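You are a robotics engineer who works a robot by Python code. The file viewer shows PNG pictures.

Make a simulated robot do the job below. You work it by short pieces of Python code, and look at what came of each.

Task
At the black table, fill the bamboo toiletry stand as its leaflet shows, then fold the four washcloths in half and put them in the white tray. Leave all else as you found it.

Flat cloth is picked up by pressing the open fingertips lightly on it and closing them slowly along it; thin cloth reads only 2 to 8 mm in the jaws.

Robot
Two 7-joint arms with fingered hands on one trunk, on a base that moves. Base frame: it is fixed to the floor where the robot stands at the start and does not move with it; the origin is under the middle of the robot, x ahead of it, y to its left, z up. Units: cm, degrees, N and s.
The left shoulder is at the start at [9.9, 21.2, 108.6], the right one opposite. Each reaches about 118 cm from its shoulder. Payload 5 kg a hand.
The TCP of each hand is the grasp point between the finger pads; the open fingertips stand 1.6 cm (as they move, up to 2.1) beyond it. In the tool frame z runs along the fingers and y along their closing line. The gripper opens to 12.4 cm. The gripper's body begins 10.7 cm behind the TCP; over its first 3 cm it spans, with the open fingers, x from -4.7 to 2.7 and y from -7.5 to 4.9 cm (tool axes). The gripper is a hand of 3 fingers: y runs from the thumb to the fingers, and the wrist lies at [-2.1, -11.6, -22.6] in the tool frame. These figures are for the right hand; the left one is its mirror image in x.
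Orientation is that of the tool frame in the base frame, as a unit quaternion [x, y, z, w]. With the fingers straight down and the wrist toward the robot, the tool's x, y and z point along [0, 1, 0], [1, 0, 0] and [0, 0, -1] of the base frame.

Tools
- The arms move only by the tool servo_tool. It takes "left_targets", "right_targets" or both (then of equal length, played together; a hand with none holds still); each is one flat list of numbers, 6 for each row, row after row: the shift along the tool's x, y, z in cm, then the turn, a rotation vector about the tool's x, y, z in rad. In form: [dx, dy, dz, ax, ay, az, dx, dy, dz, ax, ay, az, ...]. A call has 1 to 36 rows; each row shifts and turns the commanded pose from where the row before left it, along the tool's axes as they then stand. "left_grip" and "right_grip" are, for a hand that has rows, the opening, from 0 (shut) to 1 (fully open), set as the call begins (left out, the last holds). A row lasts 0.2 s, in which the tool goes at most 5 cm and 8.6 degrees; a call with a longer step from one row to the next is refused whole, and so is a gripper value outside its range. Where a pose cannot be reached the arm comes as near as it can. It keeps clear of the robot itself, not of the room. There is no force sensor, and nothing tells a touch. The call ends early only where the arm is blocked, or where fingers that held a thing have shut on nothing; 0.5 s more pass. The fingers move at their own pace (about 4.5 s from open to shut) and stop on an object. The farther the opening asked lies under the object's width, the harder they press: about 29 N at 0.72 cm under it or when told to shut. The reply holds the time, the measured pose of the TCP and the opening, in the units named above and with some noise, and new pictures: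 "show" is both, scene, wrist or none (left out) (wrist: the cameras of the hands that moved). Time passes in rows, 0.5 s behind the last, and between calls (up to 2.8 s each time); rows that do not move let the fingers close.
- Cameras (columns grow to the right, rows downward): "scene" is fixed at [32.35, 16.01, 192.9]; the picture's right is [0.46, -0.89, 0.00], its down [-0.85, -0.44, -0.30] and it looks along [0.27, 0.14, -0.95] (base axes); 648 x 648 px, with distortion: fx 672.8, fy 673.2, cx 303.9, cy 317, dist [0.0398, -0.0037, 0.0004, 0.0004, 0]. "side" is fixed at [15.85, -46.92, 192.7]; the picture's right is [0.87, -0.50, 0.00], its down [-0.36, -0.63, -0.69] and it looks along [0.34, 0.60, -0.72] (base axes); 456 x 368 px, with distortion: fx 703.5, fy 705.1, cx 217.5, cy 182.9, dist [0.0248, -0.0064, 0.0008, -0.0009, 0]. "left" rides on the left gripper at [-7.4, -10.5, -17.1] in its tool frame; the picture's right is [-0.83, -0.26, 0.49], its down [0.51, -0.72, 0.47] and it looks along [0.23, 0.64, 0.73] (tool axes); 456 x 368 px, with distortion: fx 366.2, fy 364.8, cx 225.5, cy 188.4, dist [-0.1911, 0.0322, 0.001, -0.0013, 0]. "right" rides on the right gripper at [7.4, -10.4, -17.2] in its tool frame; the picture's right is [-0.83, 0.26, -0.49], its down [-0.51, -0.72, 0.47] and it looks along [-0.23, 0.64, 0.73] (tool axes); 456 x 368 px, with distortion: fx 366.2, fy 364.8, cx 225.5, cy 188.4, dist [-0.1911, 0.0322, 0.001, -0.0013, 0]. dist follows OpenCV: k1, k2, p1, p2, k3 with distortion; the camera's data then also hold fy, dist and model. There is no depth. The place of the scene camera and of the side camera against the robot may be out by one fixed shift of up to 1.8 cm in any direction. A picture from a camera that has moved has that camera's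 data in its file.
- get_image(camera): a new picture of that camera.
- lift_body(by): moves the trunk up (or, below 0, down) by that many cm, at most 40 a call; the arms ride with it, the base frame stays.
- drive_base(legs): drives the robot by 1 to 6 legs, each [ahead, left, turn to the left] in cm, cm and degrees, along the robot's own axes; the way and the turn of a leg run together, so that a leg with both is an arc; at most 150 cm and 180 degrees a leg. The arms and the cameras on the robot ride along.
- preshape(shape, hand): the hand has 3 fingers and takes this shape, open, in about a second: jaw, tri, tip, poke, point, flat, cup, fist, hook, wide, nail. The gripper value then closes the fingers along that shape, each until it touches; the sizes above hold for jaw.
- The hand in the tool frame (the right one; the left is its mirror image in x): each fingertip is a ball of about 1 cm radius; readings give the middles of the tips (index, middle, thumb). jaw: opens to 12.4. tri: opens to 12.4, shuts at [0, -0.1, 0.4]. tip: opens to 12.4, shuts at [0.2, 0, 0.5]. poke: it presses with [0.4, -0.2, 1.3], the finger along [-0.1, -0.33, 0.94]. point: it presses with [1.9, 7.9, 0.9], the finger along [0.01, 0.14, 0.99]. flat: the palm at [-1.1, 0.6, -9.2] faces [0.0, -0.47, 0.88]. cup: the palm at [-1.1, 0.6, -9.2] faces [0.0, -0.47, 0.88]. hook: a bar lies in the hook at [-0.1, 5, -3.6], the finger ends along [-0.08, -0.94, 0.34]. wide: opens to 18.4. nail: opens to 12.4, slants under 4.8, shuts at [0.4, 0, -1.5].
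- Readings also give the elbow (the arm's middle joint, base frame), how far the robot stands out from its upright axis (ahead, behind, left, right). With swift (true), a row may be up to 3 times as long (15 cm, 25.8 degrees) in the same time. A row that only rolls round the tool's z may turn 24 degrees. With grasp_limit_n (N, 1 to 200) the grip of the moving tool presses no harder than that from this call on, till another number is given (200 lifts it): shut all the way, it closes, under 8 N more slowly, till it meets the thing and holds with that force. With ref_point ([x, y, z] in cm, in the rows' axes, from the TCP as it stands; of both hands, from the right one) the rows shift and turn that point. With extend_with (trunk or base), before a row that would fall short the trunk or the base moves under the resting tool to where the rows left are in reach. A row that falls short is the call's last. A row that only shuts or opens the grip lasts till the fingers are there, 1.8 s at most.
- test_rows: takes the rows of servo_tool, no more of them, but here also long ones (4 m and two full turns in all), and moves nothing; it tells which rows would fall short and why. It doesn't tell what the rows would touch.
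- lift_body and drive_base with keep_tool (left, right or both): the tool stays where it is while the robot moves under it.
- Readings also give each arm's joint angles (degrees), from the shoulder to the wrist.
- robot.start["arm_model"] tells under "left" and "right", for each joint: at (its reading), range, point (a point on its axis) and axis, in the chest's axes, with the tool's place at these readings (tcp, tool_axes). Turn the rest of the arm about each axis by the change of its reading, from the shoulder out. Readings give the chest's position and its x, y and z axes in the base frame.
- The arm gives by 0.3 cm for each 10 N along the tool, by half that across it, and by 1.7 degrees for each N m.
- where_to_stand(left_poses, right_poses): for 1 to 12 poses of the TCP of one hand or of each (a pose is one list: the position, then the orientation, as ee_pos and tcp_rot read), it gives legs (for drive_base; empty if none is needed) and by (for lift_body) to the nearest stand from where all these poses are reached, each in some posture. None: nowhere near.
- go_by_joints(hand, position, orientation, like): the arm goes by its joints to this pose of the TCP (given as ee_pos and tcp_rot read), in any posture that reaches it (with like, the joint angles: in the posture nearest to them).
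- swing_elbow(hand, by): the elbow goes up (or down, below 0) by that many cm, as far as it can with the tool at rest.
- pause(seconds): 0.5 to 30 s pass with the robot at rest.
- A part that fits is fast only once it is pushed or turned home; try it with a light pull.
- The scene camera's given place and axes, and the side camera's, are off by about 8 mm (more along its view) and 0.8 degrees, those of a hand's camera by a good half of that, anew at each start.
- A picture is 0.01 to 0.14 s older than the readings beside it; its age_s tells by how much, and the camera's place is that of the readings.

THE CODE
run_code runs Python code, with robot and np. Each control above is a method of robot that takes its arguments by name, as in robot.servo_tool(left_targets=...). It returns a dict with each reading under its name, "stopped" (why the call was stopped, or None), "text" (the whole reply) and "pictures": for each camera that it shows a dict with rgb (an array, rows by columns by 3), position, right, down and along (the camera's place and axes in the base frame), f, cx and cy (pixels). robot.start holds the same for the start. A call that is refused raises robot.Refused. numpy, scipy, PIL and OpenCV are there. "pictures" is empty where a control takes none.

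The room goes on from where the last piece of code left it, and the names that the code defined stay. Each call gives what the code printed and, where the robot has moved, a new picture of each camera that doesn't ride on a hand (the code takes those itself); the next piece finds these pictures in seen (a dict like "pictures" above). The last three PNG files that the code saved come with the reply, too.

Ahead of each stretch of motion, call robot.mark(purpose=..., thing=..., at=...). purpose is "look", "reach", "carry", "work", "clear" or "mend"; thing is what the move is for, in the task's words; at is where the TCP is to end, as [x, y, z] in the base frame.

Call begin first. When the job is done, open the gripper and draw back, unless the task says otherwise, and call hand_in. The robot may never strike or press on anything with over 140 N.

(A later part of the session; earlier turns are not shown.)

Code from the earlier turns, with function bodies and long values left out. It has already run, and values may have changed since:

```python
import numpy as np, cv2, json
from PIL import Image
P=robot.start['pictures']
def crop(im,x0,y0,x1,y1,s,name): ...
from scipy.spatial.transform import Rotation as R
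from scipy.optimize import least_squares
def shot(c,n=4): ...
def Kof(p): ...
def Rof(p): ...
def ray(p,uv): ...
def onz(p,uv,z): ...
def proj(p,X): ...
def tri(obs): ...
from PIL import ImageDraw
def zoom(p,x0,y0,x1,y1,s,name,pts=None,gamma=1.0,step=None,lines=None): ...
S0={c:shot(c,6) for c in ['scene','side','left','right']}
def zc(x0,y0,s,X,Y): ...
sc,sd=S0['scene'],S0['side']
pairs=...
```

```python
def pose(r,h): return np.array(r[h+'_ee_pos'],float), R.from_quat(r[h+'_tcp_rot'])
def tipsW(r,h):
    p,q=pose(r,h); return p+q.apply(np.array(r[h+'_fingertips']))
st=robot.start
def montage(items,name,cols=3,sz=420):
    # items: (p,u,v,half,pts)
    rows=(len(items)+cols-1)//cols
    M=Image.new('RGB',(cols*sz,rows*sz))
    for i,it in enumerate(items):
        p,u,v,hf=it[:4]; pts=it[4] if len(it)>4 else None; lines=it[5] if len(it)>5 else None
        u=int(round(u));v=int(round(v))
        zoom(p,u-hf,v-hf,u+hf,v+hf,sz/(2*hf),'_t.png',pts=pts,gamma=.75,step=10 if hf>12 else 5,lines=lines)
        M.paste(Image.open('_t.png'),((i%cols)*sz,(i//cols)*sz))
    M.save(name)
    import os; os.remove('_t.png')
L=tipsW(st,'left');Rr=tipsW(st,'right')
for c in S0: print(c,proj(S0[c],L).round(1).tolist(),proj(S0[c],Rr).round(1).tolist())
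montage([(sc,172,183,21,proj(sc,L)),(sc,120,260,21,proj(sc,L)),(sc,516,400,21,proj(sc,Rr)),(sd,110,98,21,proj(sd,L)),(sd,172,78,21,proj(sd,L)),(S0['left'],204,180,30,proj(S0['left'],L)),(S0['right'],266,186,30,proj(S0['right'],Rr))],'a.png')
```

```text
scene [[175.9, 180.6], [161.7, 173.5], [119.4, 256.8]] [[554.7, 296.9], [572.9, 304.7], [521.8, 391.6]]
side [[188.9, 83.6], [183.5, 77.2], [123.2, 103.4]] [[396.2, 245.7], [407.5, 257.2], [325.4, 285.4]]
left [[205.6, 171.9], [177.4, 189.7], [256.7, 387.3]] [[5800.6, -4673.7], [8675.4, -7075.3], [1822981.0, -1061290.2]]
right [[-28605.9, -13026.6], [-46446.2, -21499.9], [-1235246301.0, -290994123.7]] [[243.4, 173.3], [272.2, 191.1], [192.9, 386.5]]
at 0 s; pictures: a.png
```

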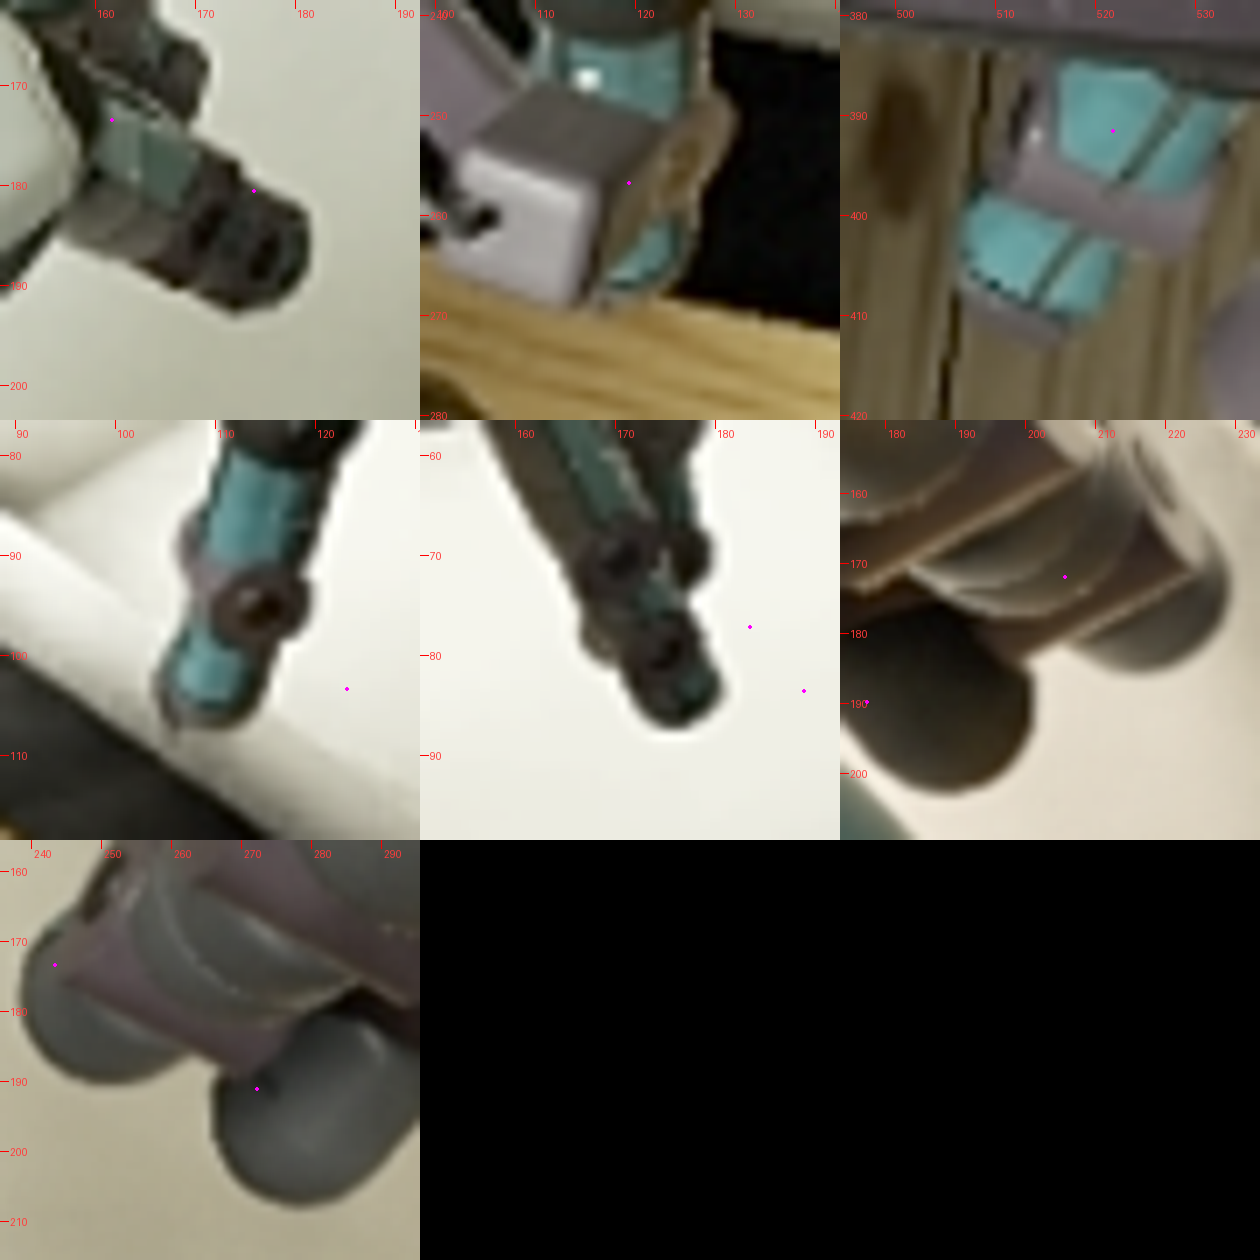

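```python
VIEWS={'sc0':('scene',sc),'sd0':('side',sd),'l0':('left',S0['left']),'r0':('right',S0['right'])}
OBS=[]   # (view, point name, uv, sigma)
KNOWN={} # name -> (hand, view-group, xyz)
for k,(a,b) in pairs.items():
    OBS+= [('sc0',k,a,.5),('sd0',k,b,.5)]
z3=lambda X,Y: zc(0,0,3,X,Y)
zb=lambda X,Y: zc(200,220,4,X,Y)
OBS+=[('l0','leafBL',z3(908,567),.7),('l0','standFR',z3(1245,799),.7),('l0','pink',z3(1065,556),1.2),
('l0','dotO',z3(1324,76),.7),('sc0','dotO',zb(734,23),.5),('l0','abBL',z3(1323,134),.7),('sc0','abBL',zb(690,50),.5),
('r0','leafBR',z3(308,442),.7),('sc0','leafBR',zb(1063,150),.5),
('r0','tabFR',z3(505,123),1.),('sc0','tabFR',zc(225,30,4,1170,390),.8),
('r0','cupB',z3(155,414),1),('sc0','cupB',zb(944,204),.5),
('r0','jar',z3(134,745),1),('sc0','jar',zb(950,471),.5),
('r0','dotP',z3(173,323),.7),('sc0','dotP',zb(921,62),.5),('r0','dotG',z3(108,300),.7),('sc0','dotG',zb(858,49),.5),
('r0','dotB',z3(44,278),.7),('sc0','dotB',zb(796,36),.5),('l0','dotB',z3(1362,40),1.),
('r0','abTR',z3(249,226),.7),('sc0','abTR',zc(225,30,4,890,736),.5),
('l0','Li0',(216,172.8),.8),('l0','Lm0',(188.3,190.3),.8),('r0','Ri0',(251.2,177.8),.8),('r0','Rm0',(278.4,195.1),.8),
('sc0','Li0',(175,186.3),1.2),('sc0','Lt0',(118,262),1.5),('sc0','Rt0',(513.5,405.5),1.2),('sd0','Lt0',(109.5,102.2),1),('sd0','Li0',(175.8,82.3),1)]
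for n,X in zip(['Li0','Lm0','Lt0'],L): KNOWN[n]=('l0',X)
for n,X in zip(['Ri0','Rm0','Rt0'],Rr): KNOWN[n]=('r0',X)
SAMEZ=[(['standFR','standNR','h2','h3','h4','b2','b3','b4'],.03),(['cupA','cupB'],.05),(['orange','blue','pink'],.05),(['leafTL','leafTR'],.05),(['leafBL','leafBR'],.05),(['leafBL','tabFR'],.3)]
CAL={c:np.zeros(6) for c in ['scene','side','left','right']}; CAL['shift']=np.zeros(3)
ARM={'left':np.zeros(3),'right':np.zeros(3)}; VOFF={}
PTS={}
def corr(p,c,cal=None,off=None):
    cal=cal or CAL
    Rm=Rof(p); q=dict(p)
    pos=np.array(p['position'],float)+Rm@cal[c][:3]
    if c in('scene','side'): pos=pos+cal['shift']
    if off is not None: pos=pos+off
    Rn=Rm@R.from_rotvec(cal[c][3:]).as_matrix()
    q['position']=pos;q['right'],q['down'],q['along']=Rn.T
    return q
def BA(verbose=True,sv=.15,sa=.2):
    global CAL,PTS,VOFF,ARM
    names=sorted({o[1] for o in OBS if o[1] not in KNOWN})
    names=[n for n in names if sum(o[1]==n for o in OBS)>1]
    hv=[v for v in VIEWS if VIEWS[v][0] in('left','right')]
    cams=['scene','side','left','right']
    for n in names:
        if n not in PTS: PTS[n]=tri([(corr(VIEWS[o[0]][1],VIEWS[o[0]][0]),o[2]) for o in OBS if o[1]==n])[0]
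    x0=np.r_[np.concatenate([CAL[c] for c in cams]),CAL['shift'],ARM['left'],ARM['right'],np.concatenate([VOFF.get(v,np.zeros(3)) for v in hv]),np.concatenate([PTS[n] for n in names])]
    def unpack(x):
        cal={c:x[6*i:6*i+6] for i,c in enumerate(cams)};cal['shift']=x[24:27]
        arm={'left':x[27:30],'right':x[30:33]}
        vo={v:x[33+3*i:36+3*i] for i,v in enumerate(hv)};k=33+3*len(hv)
        pts={n:x[k+3*i:k+3*i+3] for i,n in enumerate(names)}
        return cal,arm,vo,pts
    def res(x,rep=False):
        cal,arm,vo,pts=unpack(x);r=[]
        off={v:arm[VIEWS[v][0]]+vo[v] for v in hv}
        for v,(c,p) in VIEWS.items():
            ob=[o for o in OBS if o[0]==v and (o[1] in pts or o[1] in KNOWN)]
            if not ob: continue
            q=corr(p,c,cal,off.get(v))
            X=[pts[o[1]] if o[1] in pts else KNOWN[o[1]][1]+off[KNOWN[o[1]][0]] for o in ob]
            e=proj(q,X).reshape(-1,2)-np.array([o[2] for o in ob])
            r.append((e/np.array([o[3] for o in ob])[:,None]).ravel())
            if rep: print(v,{o[1]:ee.round(1).tolist() for o,ee in zip(ob,e) if np.abs(ee).max()>1.5*o[3]},'rms',np.sqrt((e**2).mean()).round(2))
        for c in cams:
            s=(.5,.5,.8,.009,.009,.009) if c in('scene','side') else (.3,.3,.4,.006,.006,.006)
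            r.append(cal[c]/np.array(s))
        r.append(cal['shift']/.8); r+= [arm['left']/sa,arm['right']/sa]; r+=[vo[v]/sv for v in hv]
        for g,s in SAMEZ:
            z=np.array([pts[n][2] for n in g if n in pts]); 
            if len(z)>1: r.append((z-z.mean())/s)
        return np.concatenate(r)
    s=least_squares(res,x0,x_scale='jac')
    CAL,ARM,VOFF,P_=unpack(s.x);PTS.update(P_)
    if verbose:
        res(s.x,True); print('cost',s.cost)
        for c in cams: print(c,CAL[c][:3].round(2),np.degrees(CAL[c][3:]).round(2))
        print('shift',CAL['shift'].round(2),{k:v.round(2) for k,v in ARM.items()},{k:v.round(2) for k,v in VOFF.items()})
        sd_=np.sqrt(np.diag(np.linalg.inv(s.jac.T@s.jac)))[33+3*len(hv):].reshape(-1,3)
        for n,e in zip(names,sd_): print(n,PTS[n].round(2),e.round(2))
BA()
```

```text
sc0 {'Rt0': [0.9, -2.2]} rms 0.34
sd0 {} rms 0.17
l0 {} rms 0.24
r0 {} rms 0.37
cost 16.722117760289677
scene [ 0.19 -0.42 -0.48] [-0.12 -0.09 -0.73]
side [0.01 0.2  0.39] [-0.17  0.72  0.19]
left [-0.57 -0.11  0.01] [-0.15 -0.39 -0.04]
right [-0.38 -0.18  0.12] [ 0.32 -0.22  0.17]
shift [ 0.99 -0.13  0.15] {'left': array([ 0.07, -0.02, -0.07]), 'right': array([-0.13,  0.03,  0.06])} {'l0': array([ 0.04, -0.01, -0.04]), 'r0': array([-0.07,  0.02,  0.03])}
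abBL [82.66 28.28 86.22] [0.34 0.21 0.43]
abTR [88.88 18.12 91.98] [0.38 0.22 0.43]
b2 [42.39 62.22 86.61] [0.26 0.32 0.35]
b3 [44.37 54.92 86.61] [0.24 0.29 0.35]
b4 [46.38 47.56 86.61] [0.24 0.26 0.35]
blue [59.19 27.55 93.38] [0.22 0.2  0.32]
cupA [55.4  10.25 92.99] [0.23 0.22 0.36]
cupB [78.29 15.57 92.99] [0.29 0.21 0.36]
dotB [84.66 24.33 87.8 ] [0.33 0.21 0.4 ]
dotG [85.45 21.76 87.65] [0.37 0.22 0.49]
dotO [83.94 26.98 87.84] [0.34 0.21 0.42]
dotP [86.21 19.12 87.57] [0.39 0.22 0.5 ]
h2 [50.57 65.1  86.62] [0.26 0.33 0.35]
h3 [52.53 57.94 86.62] [0.25 0.29 0.35]
h4 [54.66 50.   86.61] [0.24 0.26 0.35]
jar [69.46 10.53 89.64] [0.41 0.22 1.02]
leafBL [75.66 52.58 84.87] [0.3  0.26 0.39]
leafBR [86.61 12.07 84.86] [0.34 0.22 0.39]
leafTL [ 90.08  56.39 110.73] [0.37 0.3  0.36]
leafTR [101.11  16.05 110.73] [0.39 0.24 0.36]
orange [53.75 26.22 93.38] [0.22 0.21 0.32]
pink [67.19 47.91 93.39] [0.25 0.23 0.32]
soap [54.24 34.61 87.36] [0.23 0.23 0.41]
standFR [60.82 46.67 86.61] [0.24 0.23 0.35]
standNR [42.64 41.58 86.62] [0.23 0.24 0.35]
tabFR [114.67  14.25  84.95] [0.61 0.27 0.51]
at 0 s; pictures: none, as the robot has not moved
```

```python
from scipy.ndimage import map_coordinates, gaussian_filter
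def V(v):
    c,p=VIEWS[v]
    return corr(p,c,off=(ARM[c]+VOFF.get(v,0)) if c in ARM else None)
def circ(x,y,z,r,a=None):
    a=np.linspace(0,2*np.pi,49) if a is None else a
    return np.c_[x+r*np.cos(a),y+r*np.sin(a),np.full(len(a),z)]
def edges(p,uv,nrm,w=2.5):
    im=gaussian_filter(np.sqrt(p['rgb'].astype(float)/255)*255,(.5,.5,0))
    t=np.arange(-w-.5,w+.51,.125)
    P_=uv[:,None,:]+t[None,:,None]*nrm[:,None,:]
    pr=np.stack([map_coordinates(im[...,k],[P_[...,1],P_[...,0]],order=3,mode='nearest') for k in range(3)],-1)
    g=np.linalg.norm(pr[:,8:]-pr[:,:-8],axis=-1);tt=t[4:-4]
    i=g.argmax(1); H,W=im.shape[:2]
    ok=(i>0)&(i<len(tt)-1)&(g.max(1)>4)&(uv[:,0]>2)&(uv[:,0]<W-3)&(uv[:,1]>2)&(uv[:,1]<H-3)
    return uv+tt[i][:,None]*nrm,ok
def fitcirc(views,x,y,z,r,free='xyr',ws=(3,2,1.2),arcs=None):
    par=dict(x=x,y=y,z=z,r=r)
    for w in ws:
        E=[]
        for k,p in enumerate(views):
            a=np.linspace(0,2*np.pi,72,endpoint=False)
            uv=proj(p,circ(**par,a=a));tg=proj(p,circ(**par,a=a+.01))-uv;tg/=np.linalg.norm(tg,axis=1,keepdims=True)
            n=np.c_[tg[:,1],-tg[:,0]]
            e,ok=edges(p,uv,n,w)
            if arcs and arcs[k] is not None:
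                ang=np.degrees(np.arctan2(-(uv-uv.mean(0))[:,1],(uv-uv.mean(0))[:,0]))
                ok&=((ang-arcs[k][0])%360)<((arcs[k][1]-arcs[k][0])%360)
            E.append((p,a[ok],e[ok],n[ok]))
        def res(v):
            q=dict(par);q.update(zip(free,v))
            return np.concatenate([((proj(p,circ(**q,a=a)).reshape(-1,2)-e)*n).sum(1) for p,a,e,n in E])
        s=least_squares(res,[par[k] for k in free],loss='cauchy',f_scale=.3);par.update(zip(free,s.x))
    return np.array([par[k] for k in 'xyzr']),np.median(np.abs(s.fun))
vs,vd,vl,vr=V('sc0'),V('sd0'),V('l0'),V('r0')
C={}
zt=86.61
h1=onz(vd,z3(205,377),zt);b1=onz(vd,z3(114,439),zt)
for n,X,r in [('h1',h1,2.85),('h2',PTS['h2'],2.85),('h3',PTS['h3'],2.7),('h4',PTS['h4'],3.65),('b1',b1,1.6),('b2',PTS['b2'],1.6),('b3',PTS['b3'],1.6),('b4',PTS['b4'],1.6)]:
    C[n],e=fitcirc([vs,vd],X[0],X[1],zt,r,arcs=[(-80,100) if n[1]=='1' else None,None]);print(n,C[n].round(2),round(e,2))
C['cupA'],e=fitcirc([vs,vd],*PTS['cupA'],2.8,'xyzr',ws=(1.5,1));print('cupA',C['cupA'].round(2),e)
C['cupB'],e=fitcirc([vs,vr],*PTS['cupB'],2.8,'xyzr',ws=(1.5,1));print('cupB',C['cupB'].round(2),e)
C['jar'],e=fitcirc([vs,vr],*PTS['jar'],2.7,'xyzr',ws=(1.5,1));print('jar',C['jar'].round(2),e)
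X,e=tri([(vs,zb(511,169)),(vd,z3(771,595))]);print(X,e)
C['dish'],e=fitcirc([vs,vd],*X,3.45,'xyzr',ws=(1.5,1),arcs=[None,(60,300)]);print('dish',C['dish'].round(2),e)
X,e=tri([(vs,zb(292,346)),(vd,z3(602,621))]);print(X,e)
C['lid'],e=fitcirc([vs,vd],*X,2.65,'xyzr');print('lid',C['lid'].round(2),e)
X,e=tri([(vs,zb(293,333)),(vd,z3(602,605))]);print('knob',X,e);C['knob']=np.r_[X,.75]
C['soap']=np.r_[PTS['soap'],2.2]
for n in['orange','blue','pink']: C[n]=np.r_[PTS[n],.95]
C['green']=np.r_[onz(vs,zb(715,253),93.38),.95]
ZT=84.8
def ov(p,names,bot=True):
    Ls=[]
    for n in names:
        Ls.append(proj(p,circ(*C[n])))
        if bot and n[0:2] not in('h1','h2','h3','h4','b1','b2','b3','b4','kn'):
            Ls.append(proj(p,circ(C[n][0],C[n][1],ZT,1.45 if C[n][3]==.95 else C[n][3])))
    return Ls
zoom(vs,200,220,480,450,5,'a.png',gamma=.6,lines=ov(vs,C))
zoom(vd,0,100,330,350,4,'b.png',gamma=.6,lines=ov(vd,C))
zoom(vr,0,100,120,300,5,'c.png',gamma=.6,lines=ov(vr,['cupB','jar']))
```

```text
h1 [48.6  72.35 86.61  2.83] 0.17
h2 [50.59 65.07 86.61  2.84] 0.07
h3 [52.55 57.93 86.61  2.69] 0.07
h4 [54.7  50.03 86.61  3.68] 0.17
b1 [40.4  69.52 86.61  1.54] 0.06
b2 [42.39 62.2  86.61  1.57] 0.08
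b3 [44.39 54.88 86.61  1.57] 0.08
b4 [46.39 47.53 86.61  1.57] 0.08
cupA [55.38 10.22 92.96  2.76] 0.11866877365405207
cupB [78.29 15.51 93.1   2.76] 0.14122284303045804
jar [69.31 10.48 90.05  2.63] 0.14279986656631738
[73.67373176 32.52729484 86.74464618] [array([-0.7,  0.8]), array([ 0.8, -0.3])]
dish [73.69 32.34 86.92  3.44] 0.176579984693533
[62.82277674 37.11423753 85.603272  ] [array([ 0.1, -0.1]), array([-0.1,  0. ])]
lid [62.81 37.13 85.43  2.73] 0.15588597759138187
knob [62.84015693 37.02603551 87.30785891] [array([-0.,  0.]), array([ 0.1, -0. ])]
at 0 s; pictures: a.png, b.png, c.png
```

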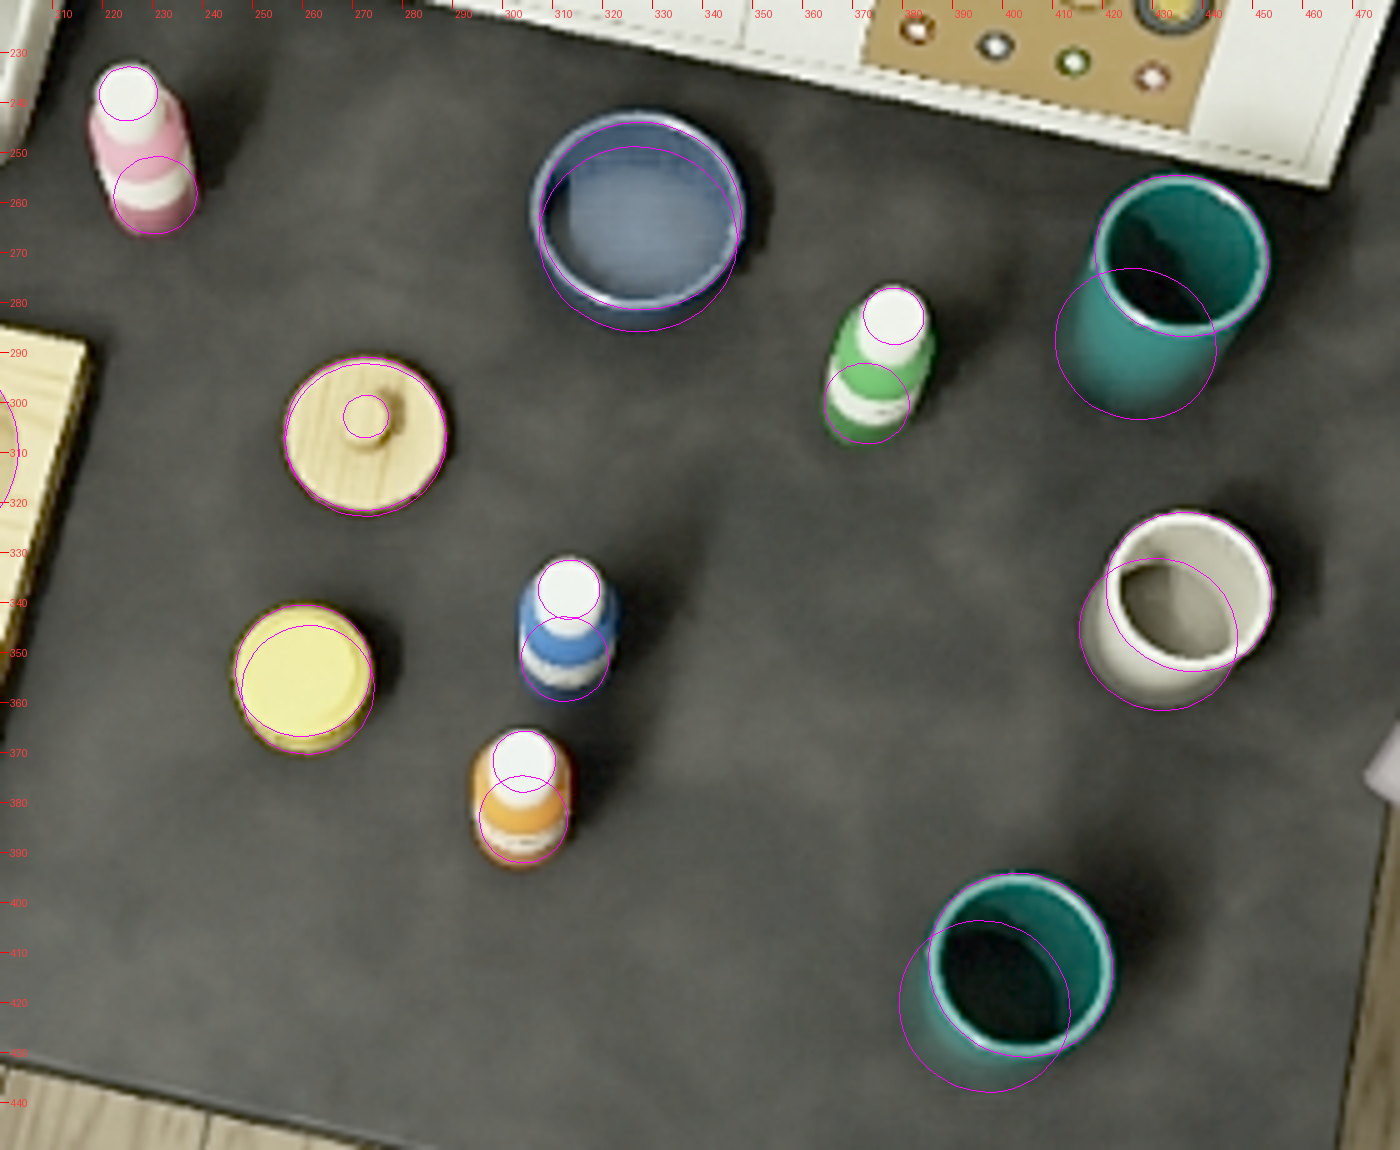

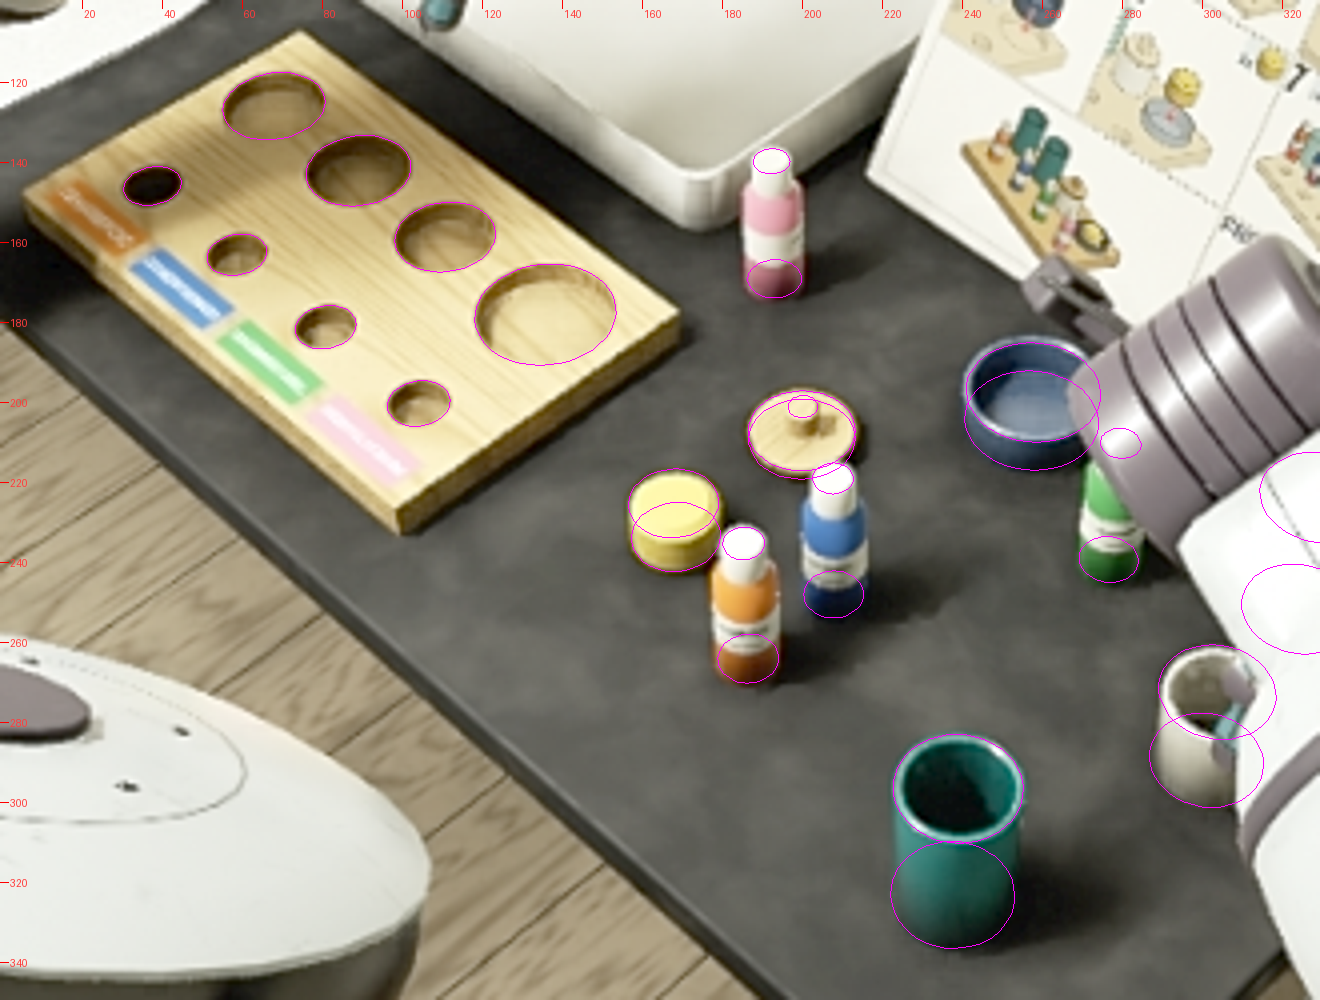

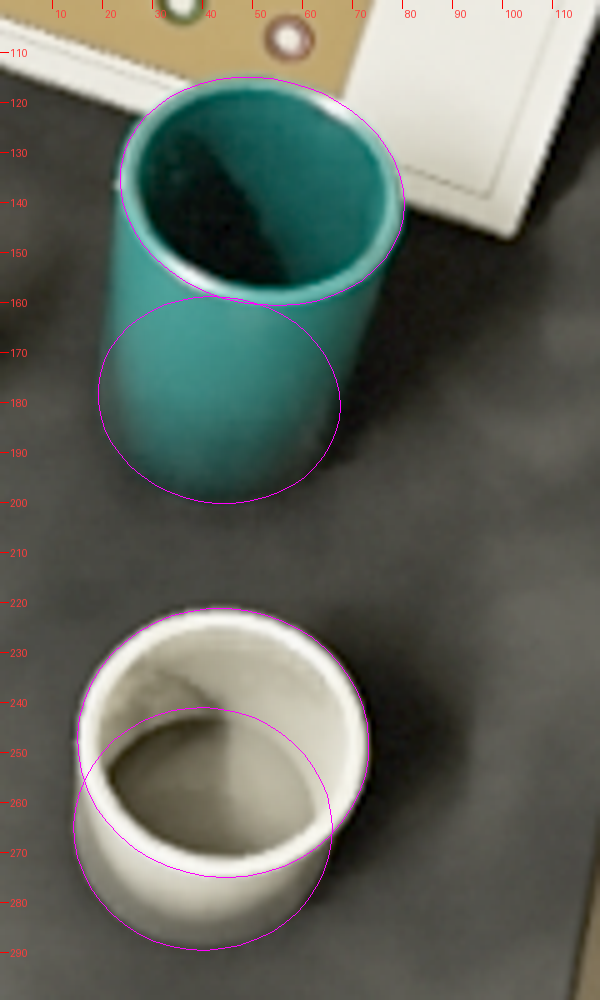

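```python
from scipy.spatial.transform import Slerp
from scipy.interpolate import CubicSpline, PchipInterpolator
D0=R.from_matrix(np.array([[0,1,0],[1,0,0],[0,0,-1.]]).T)
def ori(yaw,pitch=0,roll=0):
    # yaw: heading of tool y; pitch>0: fingers lean forward (away from wrist); roll about heading
    return R.from_euler('z',yaw,degrees=True)*R.from_euler('x',roll,degrees=True)*R.from_euler('y',-pitch,degrees=True)*D0
ST=dict(robot.start)
CMD={h:pose(ST,h) for h in('left','right')}
def rows_from(p,q,poses):
    out=[]
    for p2,q2 in poses:
        out+=list(q.inv().apply(np.array(p2)-p))+list((q.inv()*q2).as_rotvec()); p,q=np.array(p2,float),q2
    return [float(x) for x in out]
def dense(p0,q0,wps,blend=4.):
    P_=[np.array(p0,float)]+[np.array(w[0],float) for w in wps]; Q=[q0]
    for w in wps: Q.append(w[1] if w[1] is not None else Q[-1])
    seg=[max(np.linalg.norm(P_[i+1]-P_[i]),np.degrees((Q[i].inv()*Q[i+1]).magnitude())*.6,1e-3) for i in range(len(wps))]
    s=np.r_[0,np.cumsum(seg)]; P_=np.array(P_)
    ss=np.linspace(0,s[-1],600)
    f=lambda t: np.stack([np.interp(t,s,P_[:,k]) for k in range(3)],-1)
    X=f(ss)
    for i in range(1,len(s)-1):
        b=min(blend,seg[i-1]*(.5 if i>1 else .8),seg[i]*(.5 if i<len(s)-2 else .8))
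        m=np.abs(ss-s[i])<b; t=((ss[m]-s[i]+b)/(2*b))[:,None]
        X[m]=(1-t)**2*f(s[i]-b)+2*t*(1-t)*P_[i]+t**2*f(s[i]+b)
    return ss,X,Slerp(s,R.concatenate(Q))
def nrows(L,v): return int(max(2,np.ceil(L/v+min(2.5,1+L/v))))
def sample(d,n):
    ss,X,sl=d
    k=np.arange(n)+.5; w=np.minimum(1,np.minimum(k,n-k)/2.5); u=np.cumsum(w)/w.sum()*ss[-1]; u=np.minimum(u,ss[-1])
    return [(np.array([np.interp(t,ss,X[:,j]) for j in range(3)]),sl(min(t,sl.times[-1]))) for t in u]
def plan(left=None,right=None,v=4.,n=None,blend=4.):
    d={h:dense(*CMD[h],w,blend) for h,w in(('left',left),('right',right)) if w}
    n=n or max(nrows(x[0][-1],v) for x in d.values())
    return {h:sample(x,n) for h,x in d.items()}
def show(r,hs=('left','right')):
    print('t',r.get('time'),'stopped',r['stopped'],'chest',r.get('chest position'))
    for h in hs:
        p,q=pose(r,h)
        print(h,p,'err',(p-CMD[h][0]).round(2),np.degrees((q*CMD[h][1].inv()).as_rotvec()).round(1),'w',r[h+'_gripper_width'],'J',r[h+'_joint angles'],'el',r[h+'_elbow'],'tips',r[h+'_fingertips'])
def play(pl,lg=None,rg=None,quiet=False,**kw):
    global ST
    n=len(next(iter(pl.values())))
    for i in range(0,n,36):
        a=dict(kw)
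        for h in pl: a[h+'_targets']=rows_from(*CMD[h],pl[h][i:i+36])
        if lg is not None: a['left_grip']=float(np.clip(lg/12.4,0,1))
        if rg is not None: a['right_grip']=float(np.clip(rg/12.4,0,1))
        r=robot.servo_tool(**a); ST=r
        for h in pl: CMD[h]=pl[h][i:i+36][-1]
        if r['stopped']:
            print(r['text']); break
    if not quiet: show(r,list(pl))
    return r
def go(left=None,right=None,lg=None,rg=None,v=4.,n=None,blend=4.,**kw): return play(plan(left,right,v,n,blend),lg,rg,**kw)
def hold(hs,n=1,**kw): return play({h:[CMD[h]]*n for h in hs},**kw)
def test(left=None,right=None):
    a={}
    for h,w in(('left',left),('right',right)):
        if w: a[h+'_targets']=rows_from(*CMD[h],w)
    r=robot.test_rows(**a); print(r['text']); return r
cA=C['cupA'][:2];cB=C['cupB'][:2]
test(left=[((*cA,103),ori(0)),((*cA,90.5),ori(0)),((*cA,103),ori(0)),((48.6,72.3,103),ori(15)),((48.6,72.3,91),ori(15)),((*cB,103),ori(0)),((*cB,90.5),ori(0))])
test(right=[((50,-25,105),ori(0))])
test(right=[((*cA,103),ori(15)),((*cA,90.5),ori(15)),((*cA,103),ori(15))])
print(robot.where_to_stand(left_poses=[[48.6,72.3,91,*ori(15).as_quat()],[40.4,69.5,91,*ori(15).as_quat()],[*cB,90,*ori(0).as_quat()],[*cA,90,*ori(0).as_quat()]])['text'])
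```

```text
every row is in reach
left fingertips at the last pose, as now bent (base frame): [[85.4, 14.6, 90.1], [85.4, 17.1, 90.0], [71.1, 15.5, 90.3]]
right hand would fall short: row 1 (row 1: joint 4 at its end (1 is at the shoulder); short by 1.3 cm and 0.0 degrees; the last pose is in reach with the trunk moved by -5.0 cm; with extend_with the robot looks for a place from which the rows are in reach)
right fingertips at the last pose, as now bent (base frame): [[57.1, -24.1, 104.6], [57.2, -26.6, 104.5], [42.8, -25.0, 104.8]]
every row is in reach
right fingertips at the last pose, as now bent (base frame): [[62.0, 12.9, 102.6], [62.7, 10.5, 102.5], [48.4, 8.3, 102.8]]
legs: []
by: -10.0
at 0 s; pictures: scene, side
```

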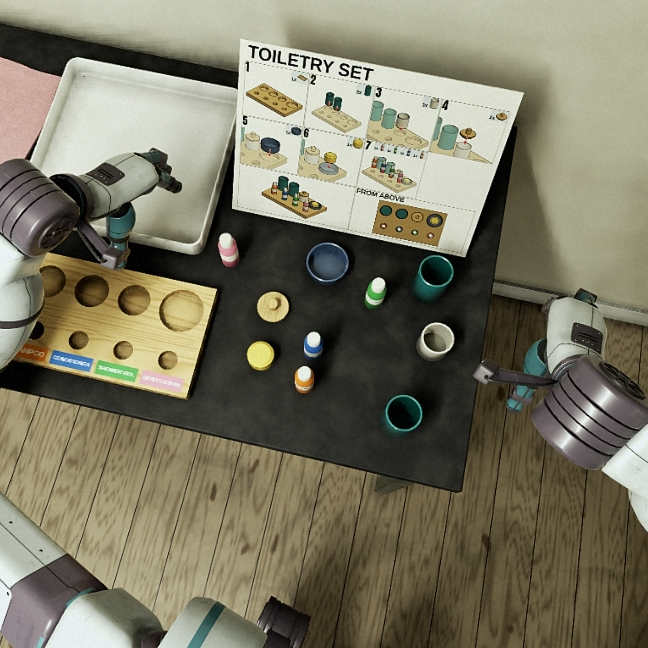

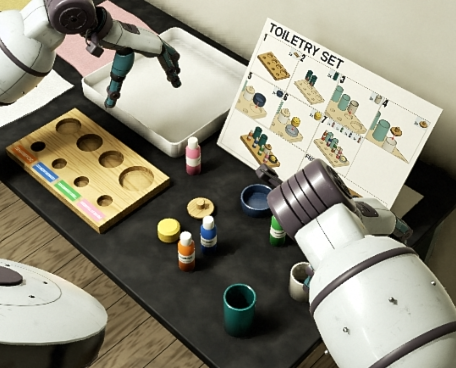

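```python
AM=robot.start['arm_model']
def fk(h,J,r=None):
    r=r or ST; m=AM[h]
    Rc=np.array(r['chest axes']).T; pc=np.array(r['chest position'])
    Rt=np.eye(3);t=np.zeros(3);pts=[]
    for i in range(7):
        a=np.array(m['axis'][i]);a=a/np.linalg.norm(a);p=np.array(m['point'][i])
        pts.append(pc+Rc@(Rt@p+t))
        Ri=R.from_rotvec(a*np.radians(J[i]-m['at'][i])).as_matrix()
        t=Rt@(p-Ri@p)+t;Rt=Rt@Ri
    return pc+Rc@(Rt@np.array(m['tcp'])+t),R.from_matrix(Rc@Rt@np.array(m['tool_axes']).T),np.array(pts)
def ik(h,p,q,J0,ez=None,r=None,w=.002):
    rg=np.array(AM[h]['range']);J0=np.clip(J0,rg[:,0]+.01,rg[:,1]-.01)
    def res(J):
        P_,Q,pts=fk(h,J,r)
        return np.r_[P_-p,30*(Q*q.inv()).as_rotvec(),w*(J-J0),[] if ez is None else [.1*(pts[3][2]-ez)]]
    s=least_squares(res,J0,bounds=(rg[:,0],rg[:,1])); return s.x,np.linalg.norm(s.fun[:6]),fk(h,s.x,r)[2]
for h in('left','right'):
    a=fk(h,ST[h+'_joint angles']);print(a[0].round(1),a[2].round(1).tolist())
J=np.array(ST['left_joint angles'])
for n,p,y in[('cupA',(*cA,103),0),('cupA',(*cA,90.5),0),('cupA',(*cA,90.5),-30),('cupA',(*cA,90.5),-50),('cupB',(*cB,90.5),-15),('h1',(48.6,72.3,91),15),('h1',(48.6,72.3,91),30),('b1',(40.4,69.5,92),15),('b4',(46.4,47.5,92),15),('orange',(53.7,26.2,92),0),('orange',(53.7,26.2,92),-30),('soap',(54.2,34.6,86),0)]:
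    Jn,e,pts=ik('left',np.array(p),ori(y),J);print(n,y,Jn.round(0),round(e,2),pts[3].round(0),pts[5].round(0))
J=np.array(ST['right_joint angles'])
for p,y in[((66,-30,106),0),((60,-35,104),0),((55,-45,100),-15),((50,-50,100),-15)]:
    Jn,e,pts=ik('right',np.array(p),ori(y),J);print(p,y,Jn.round(0),round(e,2),pts[3].round(0),pts[5].round(0),proj(vd,pts[5]).round(0));test(right=[(p,ori(y))])
# wall line from skirting / table's far edge
print(onz(vs,[zc(0,0,2,0,47),zc(0,0,2,470,143),zc(0,0,2,1034,256),zc(0,0,2,922,982),zc(0,0,2,0,775)],84.75).round(1))
print(onz(vs,[zc(0,0,2,985,590),zc(0,0,2,1290,650)],0).round(1))
```

```text
[ 60.7  56.8 103. ] [[9.9, 12.8, 108.6], [9.9, 21.2, 108.6], [10.7, 35.0, 104.8], [15.3, 67.6, 98.0], [27.0, 67.1, 106.7], [49.0, 58.9, 125.5], [52.3, 58.9, 121.1]]
[ 67.7  -1.2 106.8] [[9.9, -12.8, 108.6], [9.9, -21.2, 108.6], [21.2, -29.5, 111.6], [49.4, -46.0, 119.8], [53.8, -32.7, 123.7], [56.1, -3.3, 129.3], [59.4, -3.3, 125.0]]
cupA 0 [ 118.   43.  -52.  139.   71. -115.   81.] 0.0 [ 47.  52. 106.] [ 44.  12. 126.]
cupA 0 [  96.   42.  -50.  144.   50. -115.   75.] 0.12 [43. 51. 92.] [ 44.  12. 113.]
cupA -30 [  77.   34.  -25.  142.   54. -111.   34.] 0.0 [39. 46. 80.] [ 46.  18. 113.]
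cupA -50 [  76.   36.  -22.  138.   67. -103.   16.] 0.0 [38. 48. 80.] [ 50.  20. 113.]
cupB -15 [  85.   29.  -26.  111.   41. -102.   24.] 0.0 [44. 43. 83.] [ 68.  21. 113.]
h1 15 [  26.   53.   56.  112.   59. -101.    1.] 0.0 [ 7. 61. 82.] [ 37.  71. 114.]
h1 30 [  26.   53.   54.  116.   50. -102.   15.] 0.0 [ 7. 61. 82.] [ 38.  68. 114.]
b1 15 [  24.   47.   67.  122.   61. -110.   -1.] 0.0 [ 5. 58. 79.] [ 29.  69. 115.]
b4 15 [  29.   52.   44.  143.   60. -111.   33.] 0.0 [ 9. 61. 81.] [ 35.  47. 115.]
orange 0 [  70.   53.  -11.  144.   58. -112.   51.] 1.49 [29. 59. 86.] [ 44.  29. 115.]
orange -30 [ 61.  59.  -2. 141.  74. -94.  23.] 0.0 [24. 62. 88.] [ 45.  34. 115.]
soap 0 [ 40.  61.   9. 143.  55. -94.  41.] 0.0 [15. 63. 86.] [ 43.  37. 109.]
(66, -30, 106) 0 [139.  70. -77. 123.  78. -86.  53.] 0.0 [ 29. -65. 114.] [ 54. -32. 129.] [471. 406.]
every row is in reach
right fingertips at the last pose, as now bent (base frame): [[73.1, -29.1, 105.6], [73.2, -31.6, 105.5], [58.8, -30.0, 105.8]]
(60, -35, 104) 0 [140.  81. -78. 130.  80. -84.  49.] 0.0 [ 20. -68. 112.] [ 48. -37. 127.] [456. 492.]
every row is in reach
right fingertips at the last pose, as now bent (base frame): [[67.1, -34.1, 103.6], [67.2, -36.6, 103.5], [52.8, -35.0, 103.8]]
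(55, -45, 100) -15 [140.  95. -82. 134.  75. -85.  53.] 0.0 [  9. -69. 109.] [ 43. -44. 123.] [458. 613.]
every row is in reach
right fingertips at the last pose, as now bent (base frame): [[62.1, -46.0, 99.6], [61.6, -48.4, 99.5], [48.1, -43.1, 99.8]]
(50, -50, 100) -15 [143. 104. -82. 135.  78. -84.  44.] 0.0 [  2. -68. 107.] [ 38. -49. 123.] [456. 712.]
every row is in reach
right fingertips at the last pose, as now bent (base frame): [[57.1, -51.0, 99.6], [56.6, -53.4, 99.5], [43.1, -48.1, 99.8]]
[[ 88.5 111.5  84.8]
 [100.8  66.4  84.8]
 [114.7  14.3  84.8]
 [ 50.3  -3.3  84.8]
 [ 29.9  69.7  84.8]]
[[120.6  -3.1   0. ]
 [133.1 -46.6   0. ]]
at 0 s; pictures: scene, side
```

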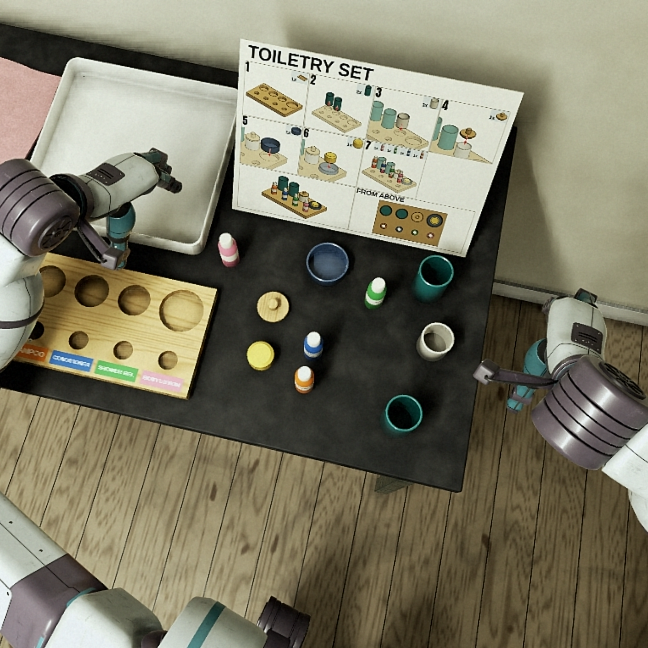

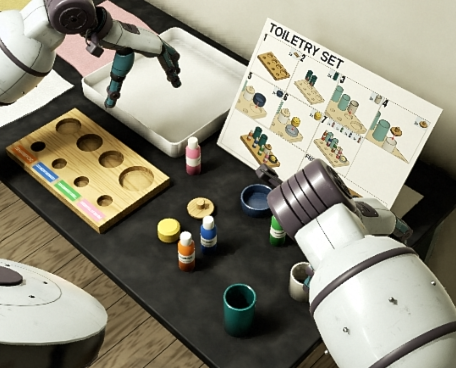

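```python
robot.mark(purpose='reach',thing='first green tumbler',at=[55.4,10.2,90.5])
r=robot.lift_body(by=22,keep_tool='both');ST=r;print(r['text'])
```

```text
time: 4.0
left_ee_pos: [60.67, 56.86, 102.9]
left_tcp_rot: [0.706, 0.708, 0.004, 0.002]
left_gripper_width: 12.36
left_shape: jaw
left_fingertips: [[-0.93, 7.07, 0.38], [1.59, 7.15, 0.46], [0.04, -7.26, 0.32]]
left_joint angles: [23.0, 55.0, 19.6, 111.2, 56.1, -83.2, 6.7]
left_elbow: [9.81, 61.09, 104.5]
right_ee_pos: [67.63, -1.2, 106.61]
right_tcp_rot: [0.709, 0.705, -0.001, -0.001]
right_gripper_width: 12.36
right_shape: jaw
right_fingertips: [[0.91, 7.08, 0.41], [-1.67, 7.21, 0.51], [-0.03, -7.18, 0.15]]
right_joint angles: [114.5, 35.7, -96.8, 117.4, 54.0, -80.7, 86.7]
right_elbow: [46.01, -46.2, 133.3]
trunk travel left (down, up): [-49.5, 6.9]
robot x, y, heading: [0.5, -0.15, 0.1]
stands out: [77.0, 26.0, 69.0, 54.0]
chest position: [3.29, 0.0, 131.44]
chest axes: [[0.9381, -0.0001, -0.3462], [0.0001, 1.0, -0.0001], [0.3462, 0.0001, 0.9381]]
at 4 s; pictures: scene, side
```

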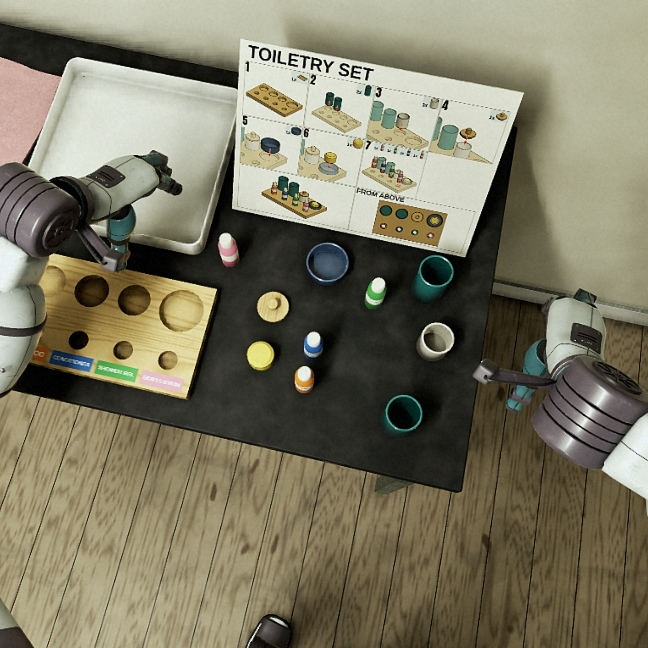

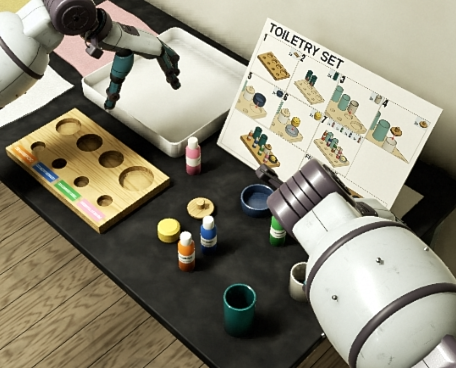

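```python
def sim(h,poses,J=None,ez=None):
    J=np.array(ST[h+'_joint angles']) if J is None else J
    out=[]
    for p,q in poses:
        J,e,pts=ik(h,np.array(p),q,J,ez);out.append((J,e,pts))
    return out
for y in(0,-20):
  for n,p in[('cupA',(*cA,90.5)),('cupB',(*cB,90.5))]:
    o=sim('left',plan(left=[((p[0],p[1],102),ori(y)),(p,ori(y))],v=6)['left'])
    print(n,y,o[-1][0].round(0),o[-1][2][3].round(0),'min elbow z',min(x[2][3][2] for x in o).round(0))
J=np.array(ST['right_joint angles'])
for p,y in[((56,-32,104),0),((50,-35,100),0),((50,-40,100),0)]:
    Jn,e,pts=ik('right',np.array(p),ori(y),J);print(p,y,Jn.round(0),round(e,2),pts[3].round(0),pts[5].round(0),proj(vd,pts[5]).round(0))
print(proj(vd,[[48,-33,125],[20,-66,125],[35,-50,125]]))
```

```text
cupA 0 [ 38.  30. -35. 133.  12. -99.  46.] [21. 44. 91.] min elbow z 91.0
cupB 0 [ 54.  24. -29. 101.  19. -86.  31.] [32. 39. 96.] min elbow z 96.0
cupA -20 [ 37.  33. -31. 132.  25. -89.  28.] [20. 46. 92.] min elbow z 92.0
cupB -20 [ 54.  27. -28.  99.  33. -79.  11.] [32. 41. 96.] min elbow z 96.0
(56, -32, 104) 0 [ 113.   81. -100.  136.   53.  -65.   63.] 0.0 [ 16. -68. 131.] [ 44. -34. 127.] [401. 485.]
(50, -35, 100) 0 [ 109.   90. -102.  141.   46.  -61.   63.] 0.0 [  9. -69. 130.] [ 38. -37. 123.] [363. 567.]
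(50, -40, 100) 0 [ 108.   95. -101.  138.   51.  -56.   54.] 0.0 [  4. -69. 130.] [ 38. -42. 123.] [400. 623.]
[[ 418.54592579  461.96170952]
 [ 438.06556451 1264.73435319]
 [ 440.98993831  748.60512421]]
at 4 s; pictures: none, as the robot has not moved
```

```python
r=robot.swing_elbow(hand='left',by=16);ST=r;show(r,['left'])
for h in CMD: print(h,(pose(r,h)[0]-CMD[h][0]).round(2))
CMD={h:pose(r,h) for h in CMD}
GX=0.35  # tool x of a round thing's centre in the left hand
def tcp_for(c,z,q,off=(GX,0,0)): return np.array([c[0],c[1],z])-q.apply(off)
qA=ori(-10)
pl=plan(left=[(tcp_for(cA,103,qA)+[0,6,0],qA),(tcp_for(cA,97.5,qA),qA)],right=[((53,-36,102),ori(0))],v=4)
a={h+'_targets':rows_from(*CMD[h],pl[h]) for h in pl}
t=robot.test_rows(**a);print(t['text'])
if 'every row is in reach' in t['text']:
    r=play(pl,lg=9.0)
    l1=shot('left');Image.fromarray(l1['rgb']).resize((1368,1104),Image.BICUBIC).save('a.png')
```

```text
t 5.8 stopped None chest [3.27, -0.02, 131.51]
left [ 60.68  56.83 102.98] err [-0.02 -0.03 -0.04] [-0.1  0.1 -0.1] w 12.36 J [4.3, 77.3, 18.9, 111.0, 68.1, -61.0, 18.7] el [5.78, 68.09, 120.89] tips [[-0.93, 7.07, 0.38], [1.59, 7.15, 0.46], [0.04, -7.26, 0.32]]
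left [-0.02 -0.03 -0.04]
right [ 0.01 -0.02 -0.03]
every row is in reach
left fingertips at the last pose, as now bent (base frame): [[62.3, 7.8, 97.1], [62.7, 10.3, 97.0], [48.3, 11.1, 97.3]]
right fingertips at the last pose, as now bent (base frame): [[60.1, -35.1, 101.6], [60.2, -37.6, 101.5], [45.8, -36.0, 101.8]]
t 9.5 stopped None chest [3.28, -0.01, 131.4]
left [55.46  9.92 97.42] err [ 0.14  0.05 -0.08] [ 0.1 -0.1  0.2] w 9.21 J [53.4, 40.2, -43.1, 136.0, 29.1, -97.2, 50.4] el [28.19, 50.2, 100.19] tips [[-0.79, 5.38, 0.51], [1.45, 5.39, 0.46], [-0.06, -5.63, 0.4]]
right [ 53.03 -35.96 102.  ] err [0.03 0.04 0.  ] [0.  0.  0.3] w 12.36 J [111.8, 88.4, -101.2, 137.0, 51.6, -60.8, 58.8] el [9.98, -68.89, 130.11] tips [[0.91, 7.08, 0.41], [-1.67, 7.21, 0.51], [-0.03, -7.18, 0.15]]
at 9 s; pictures: scene, side, a.png
```

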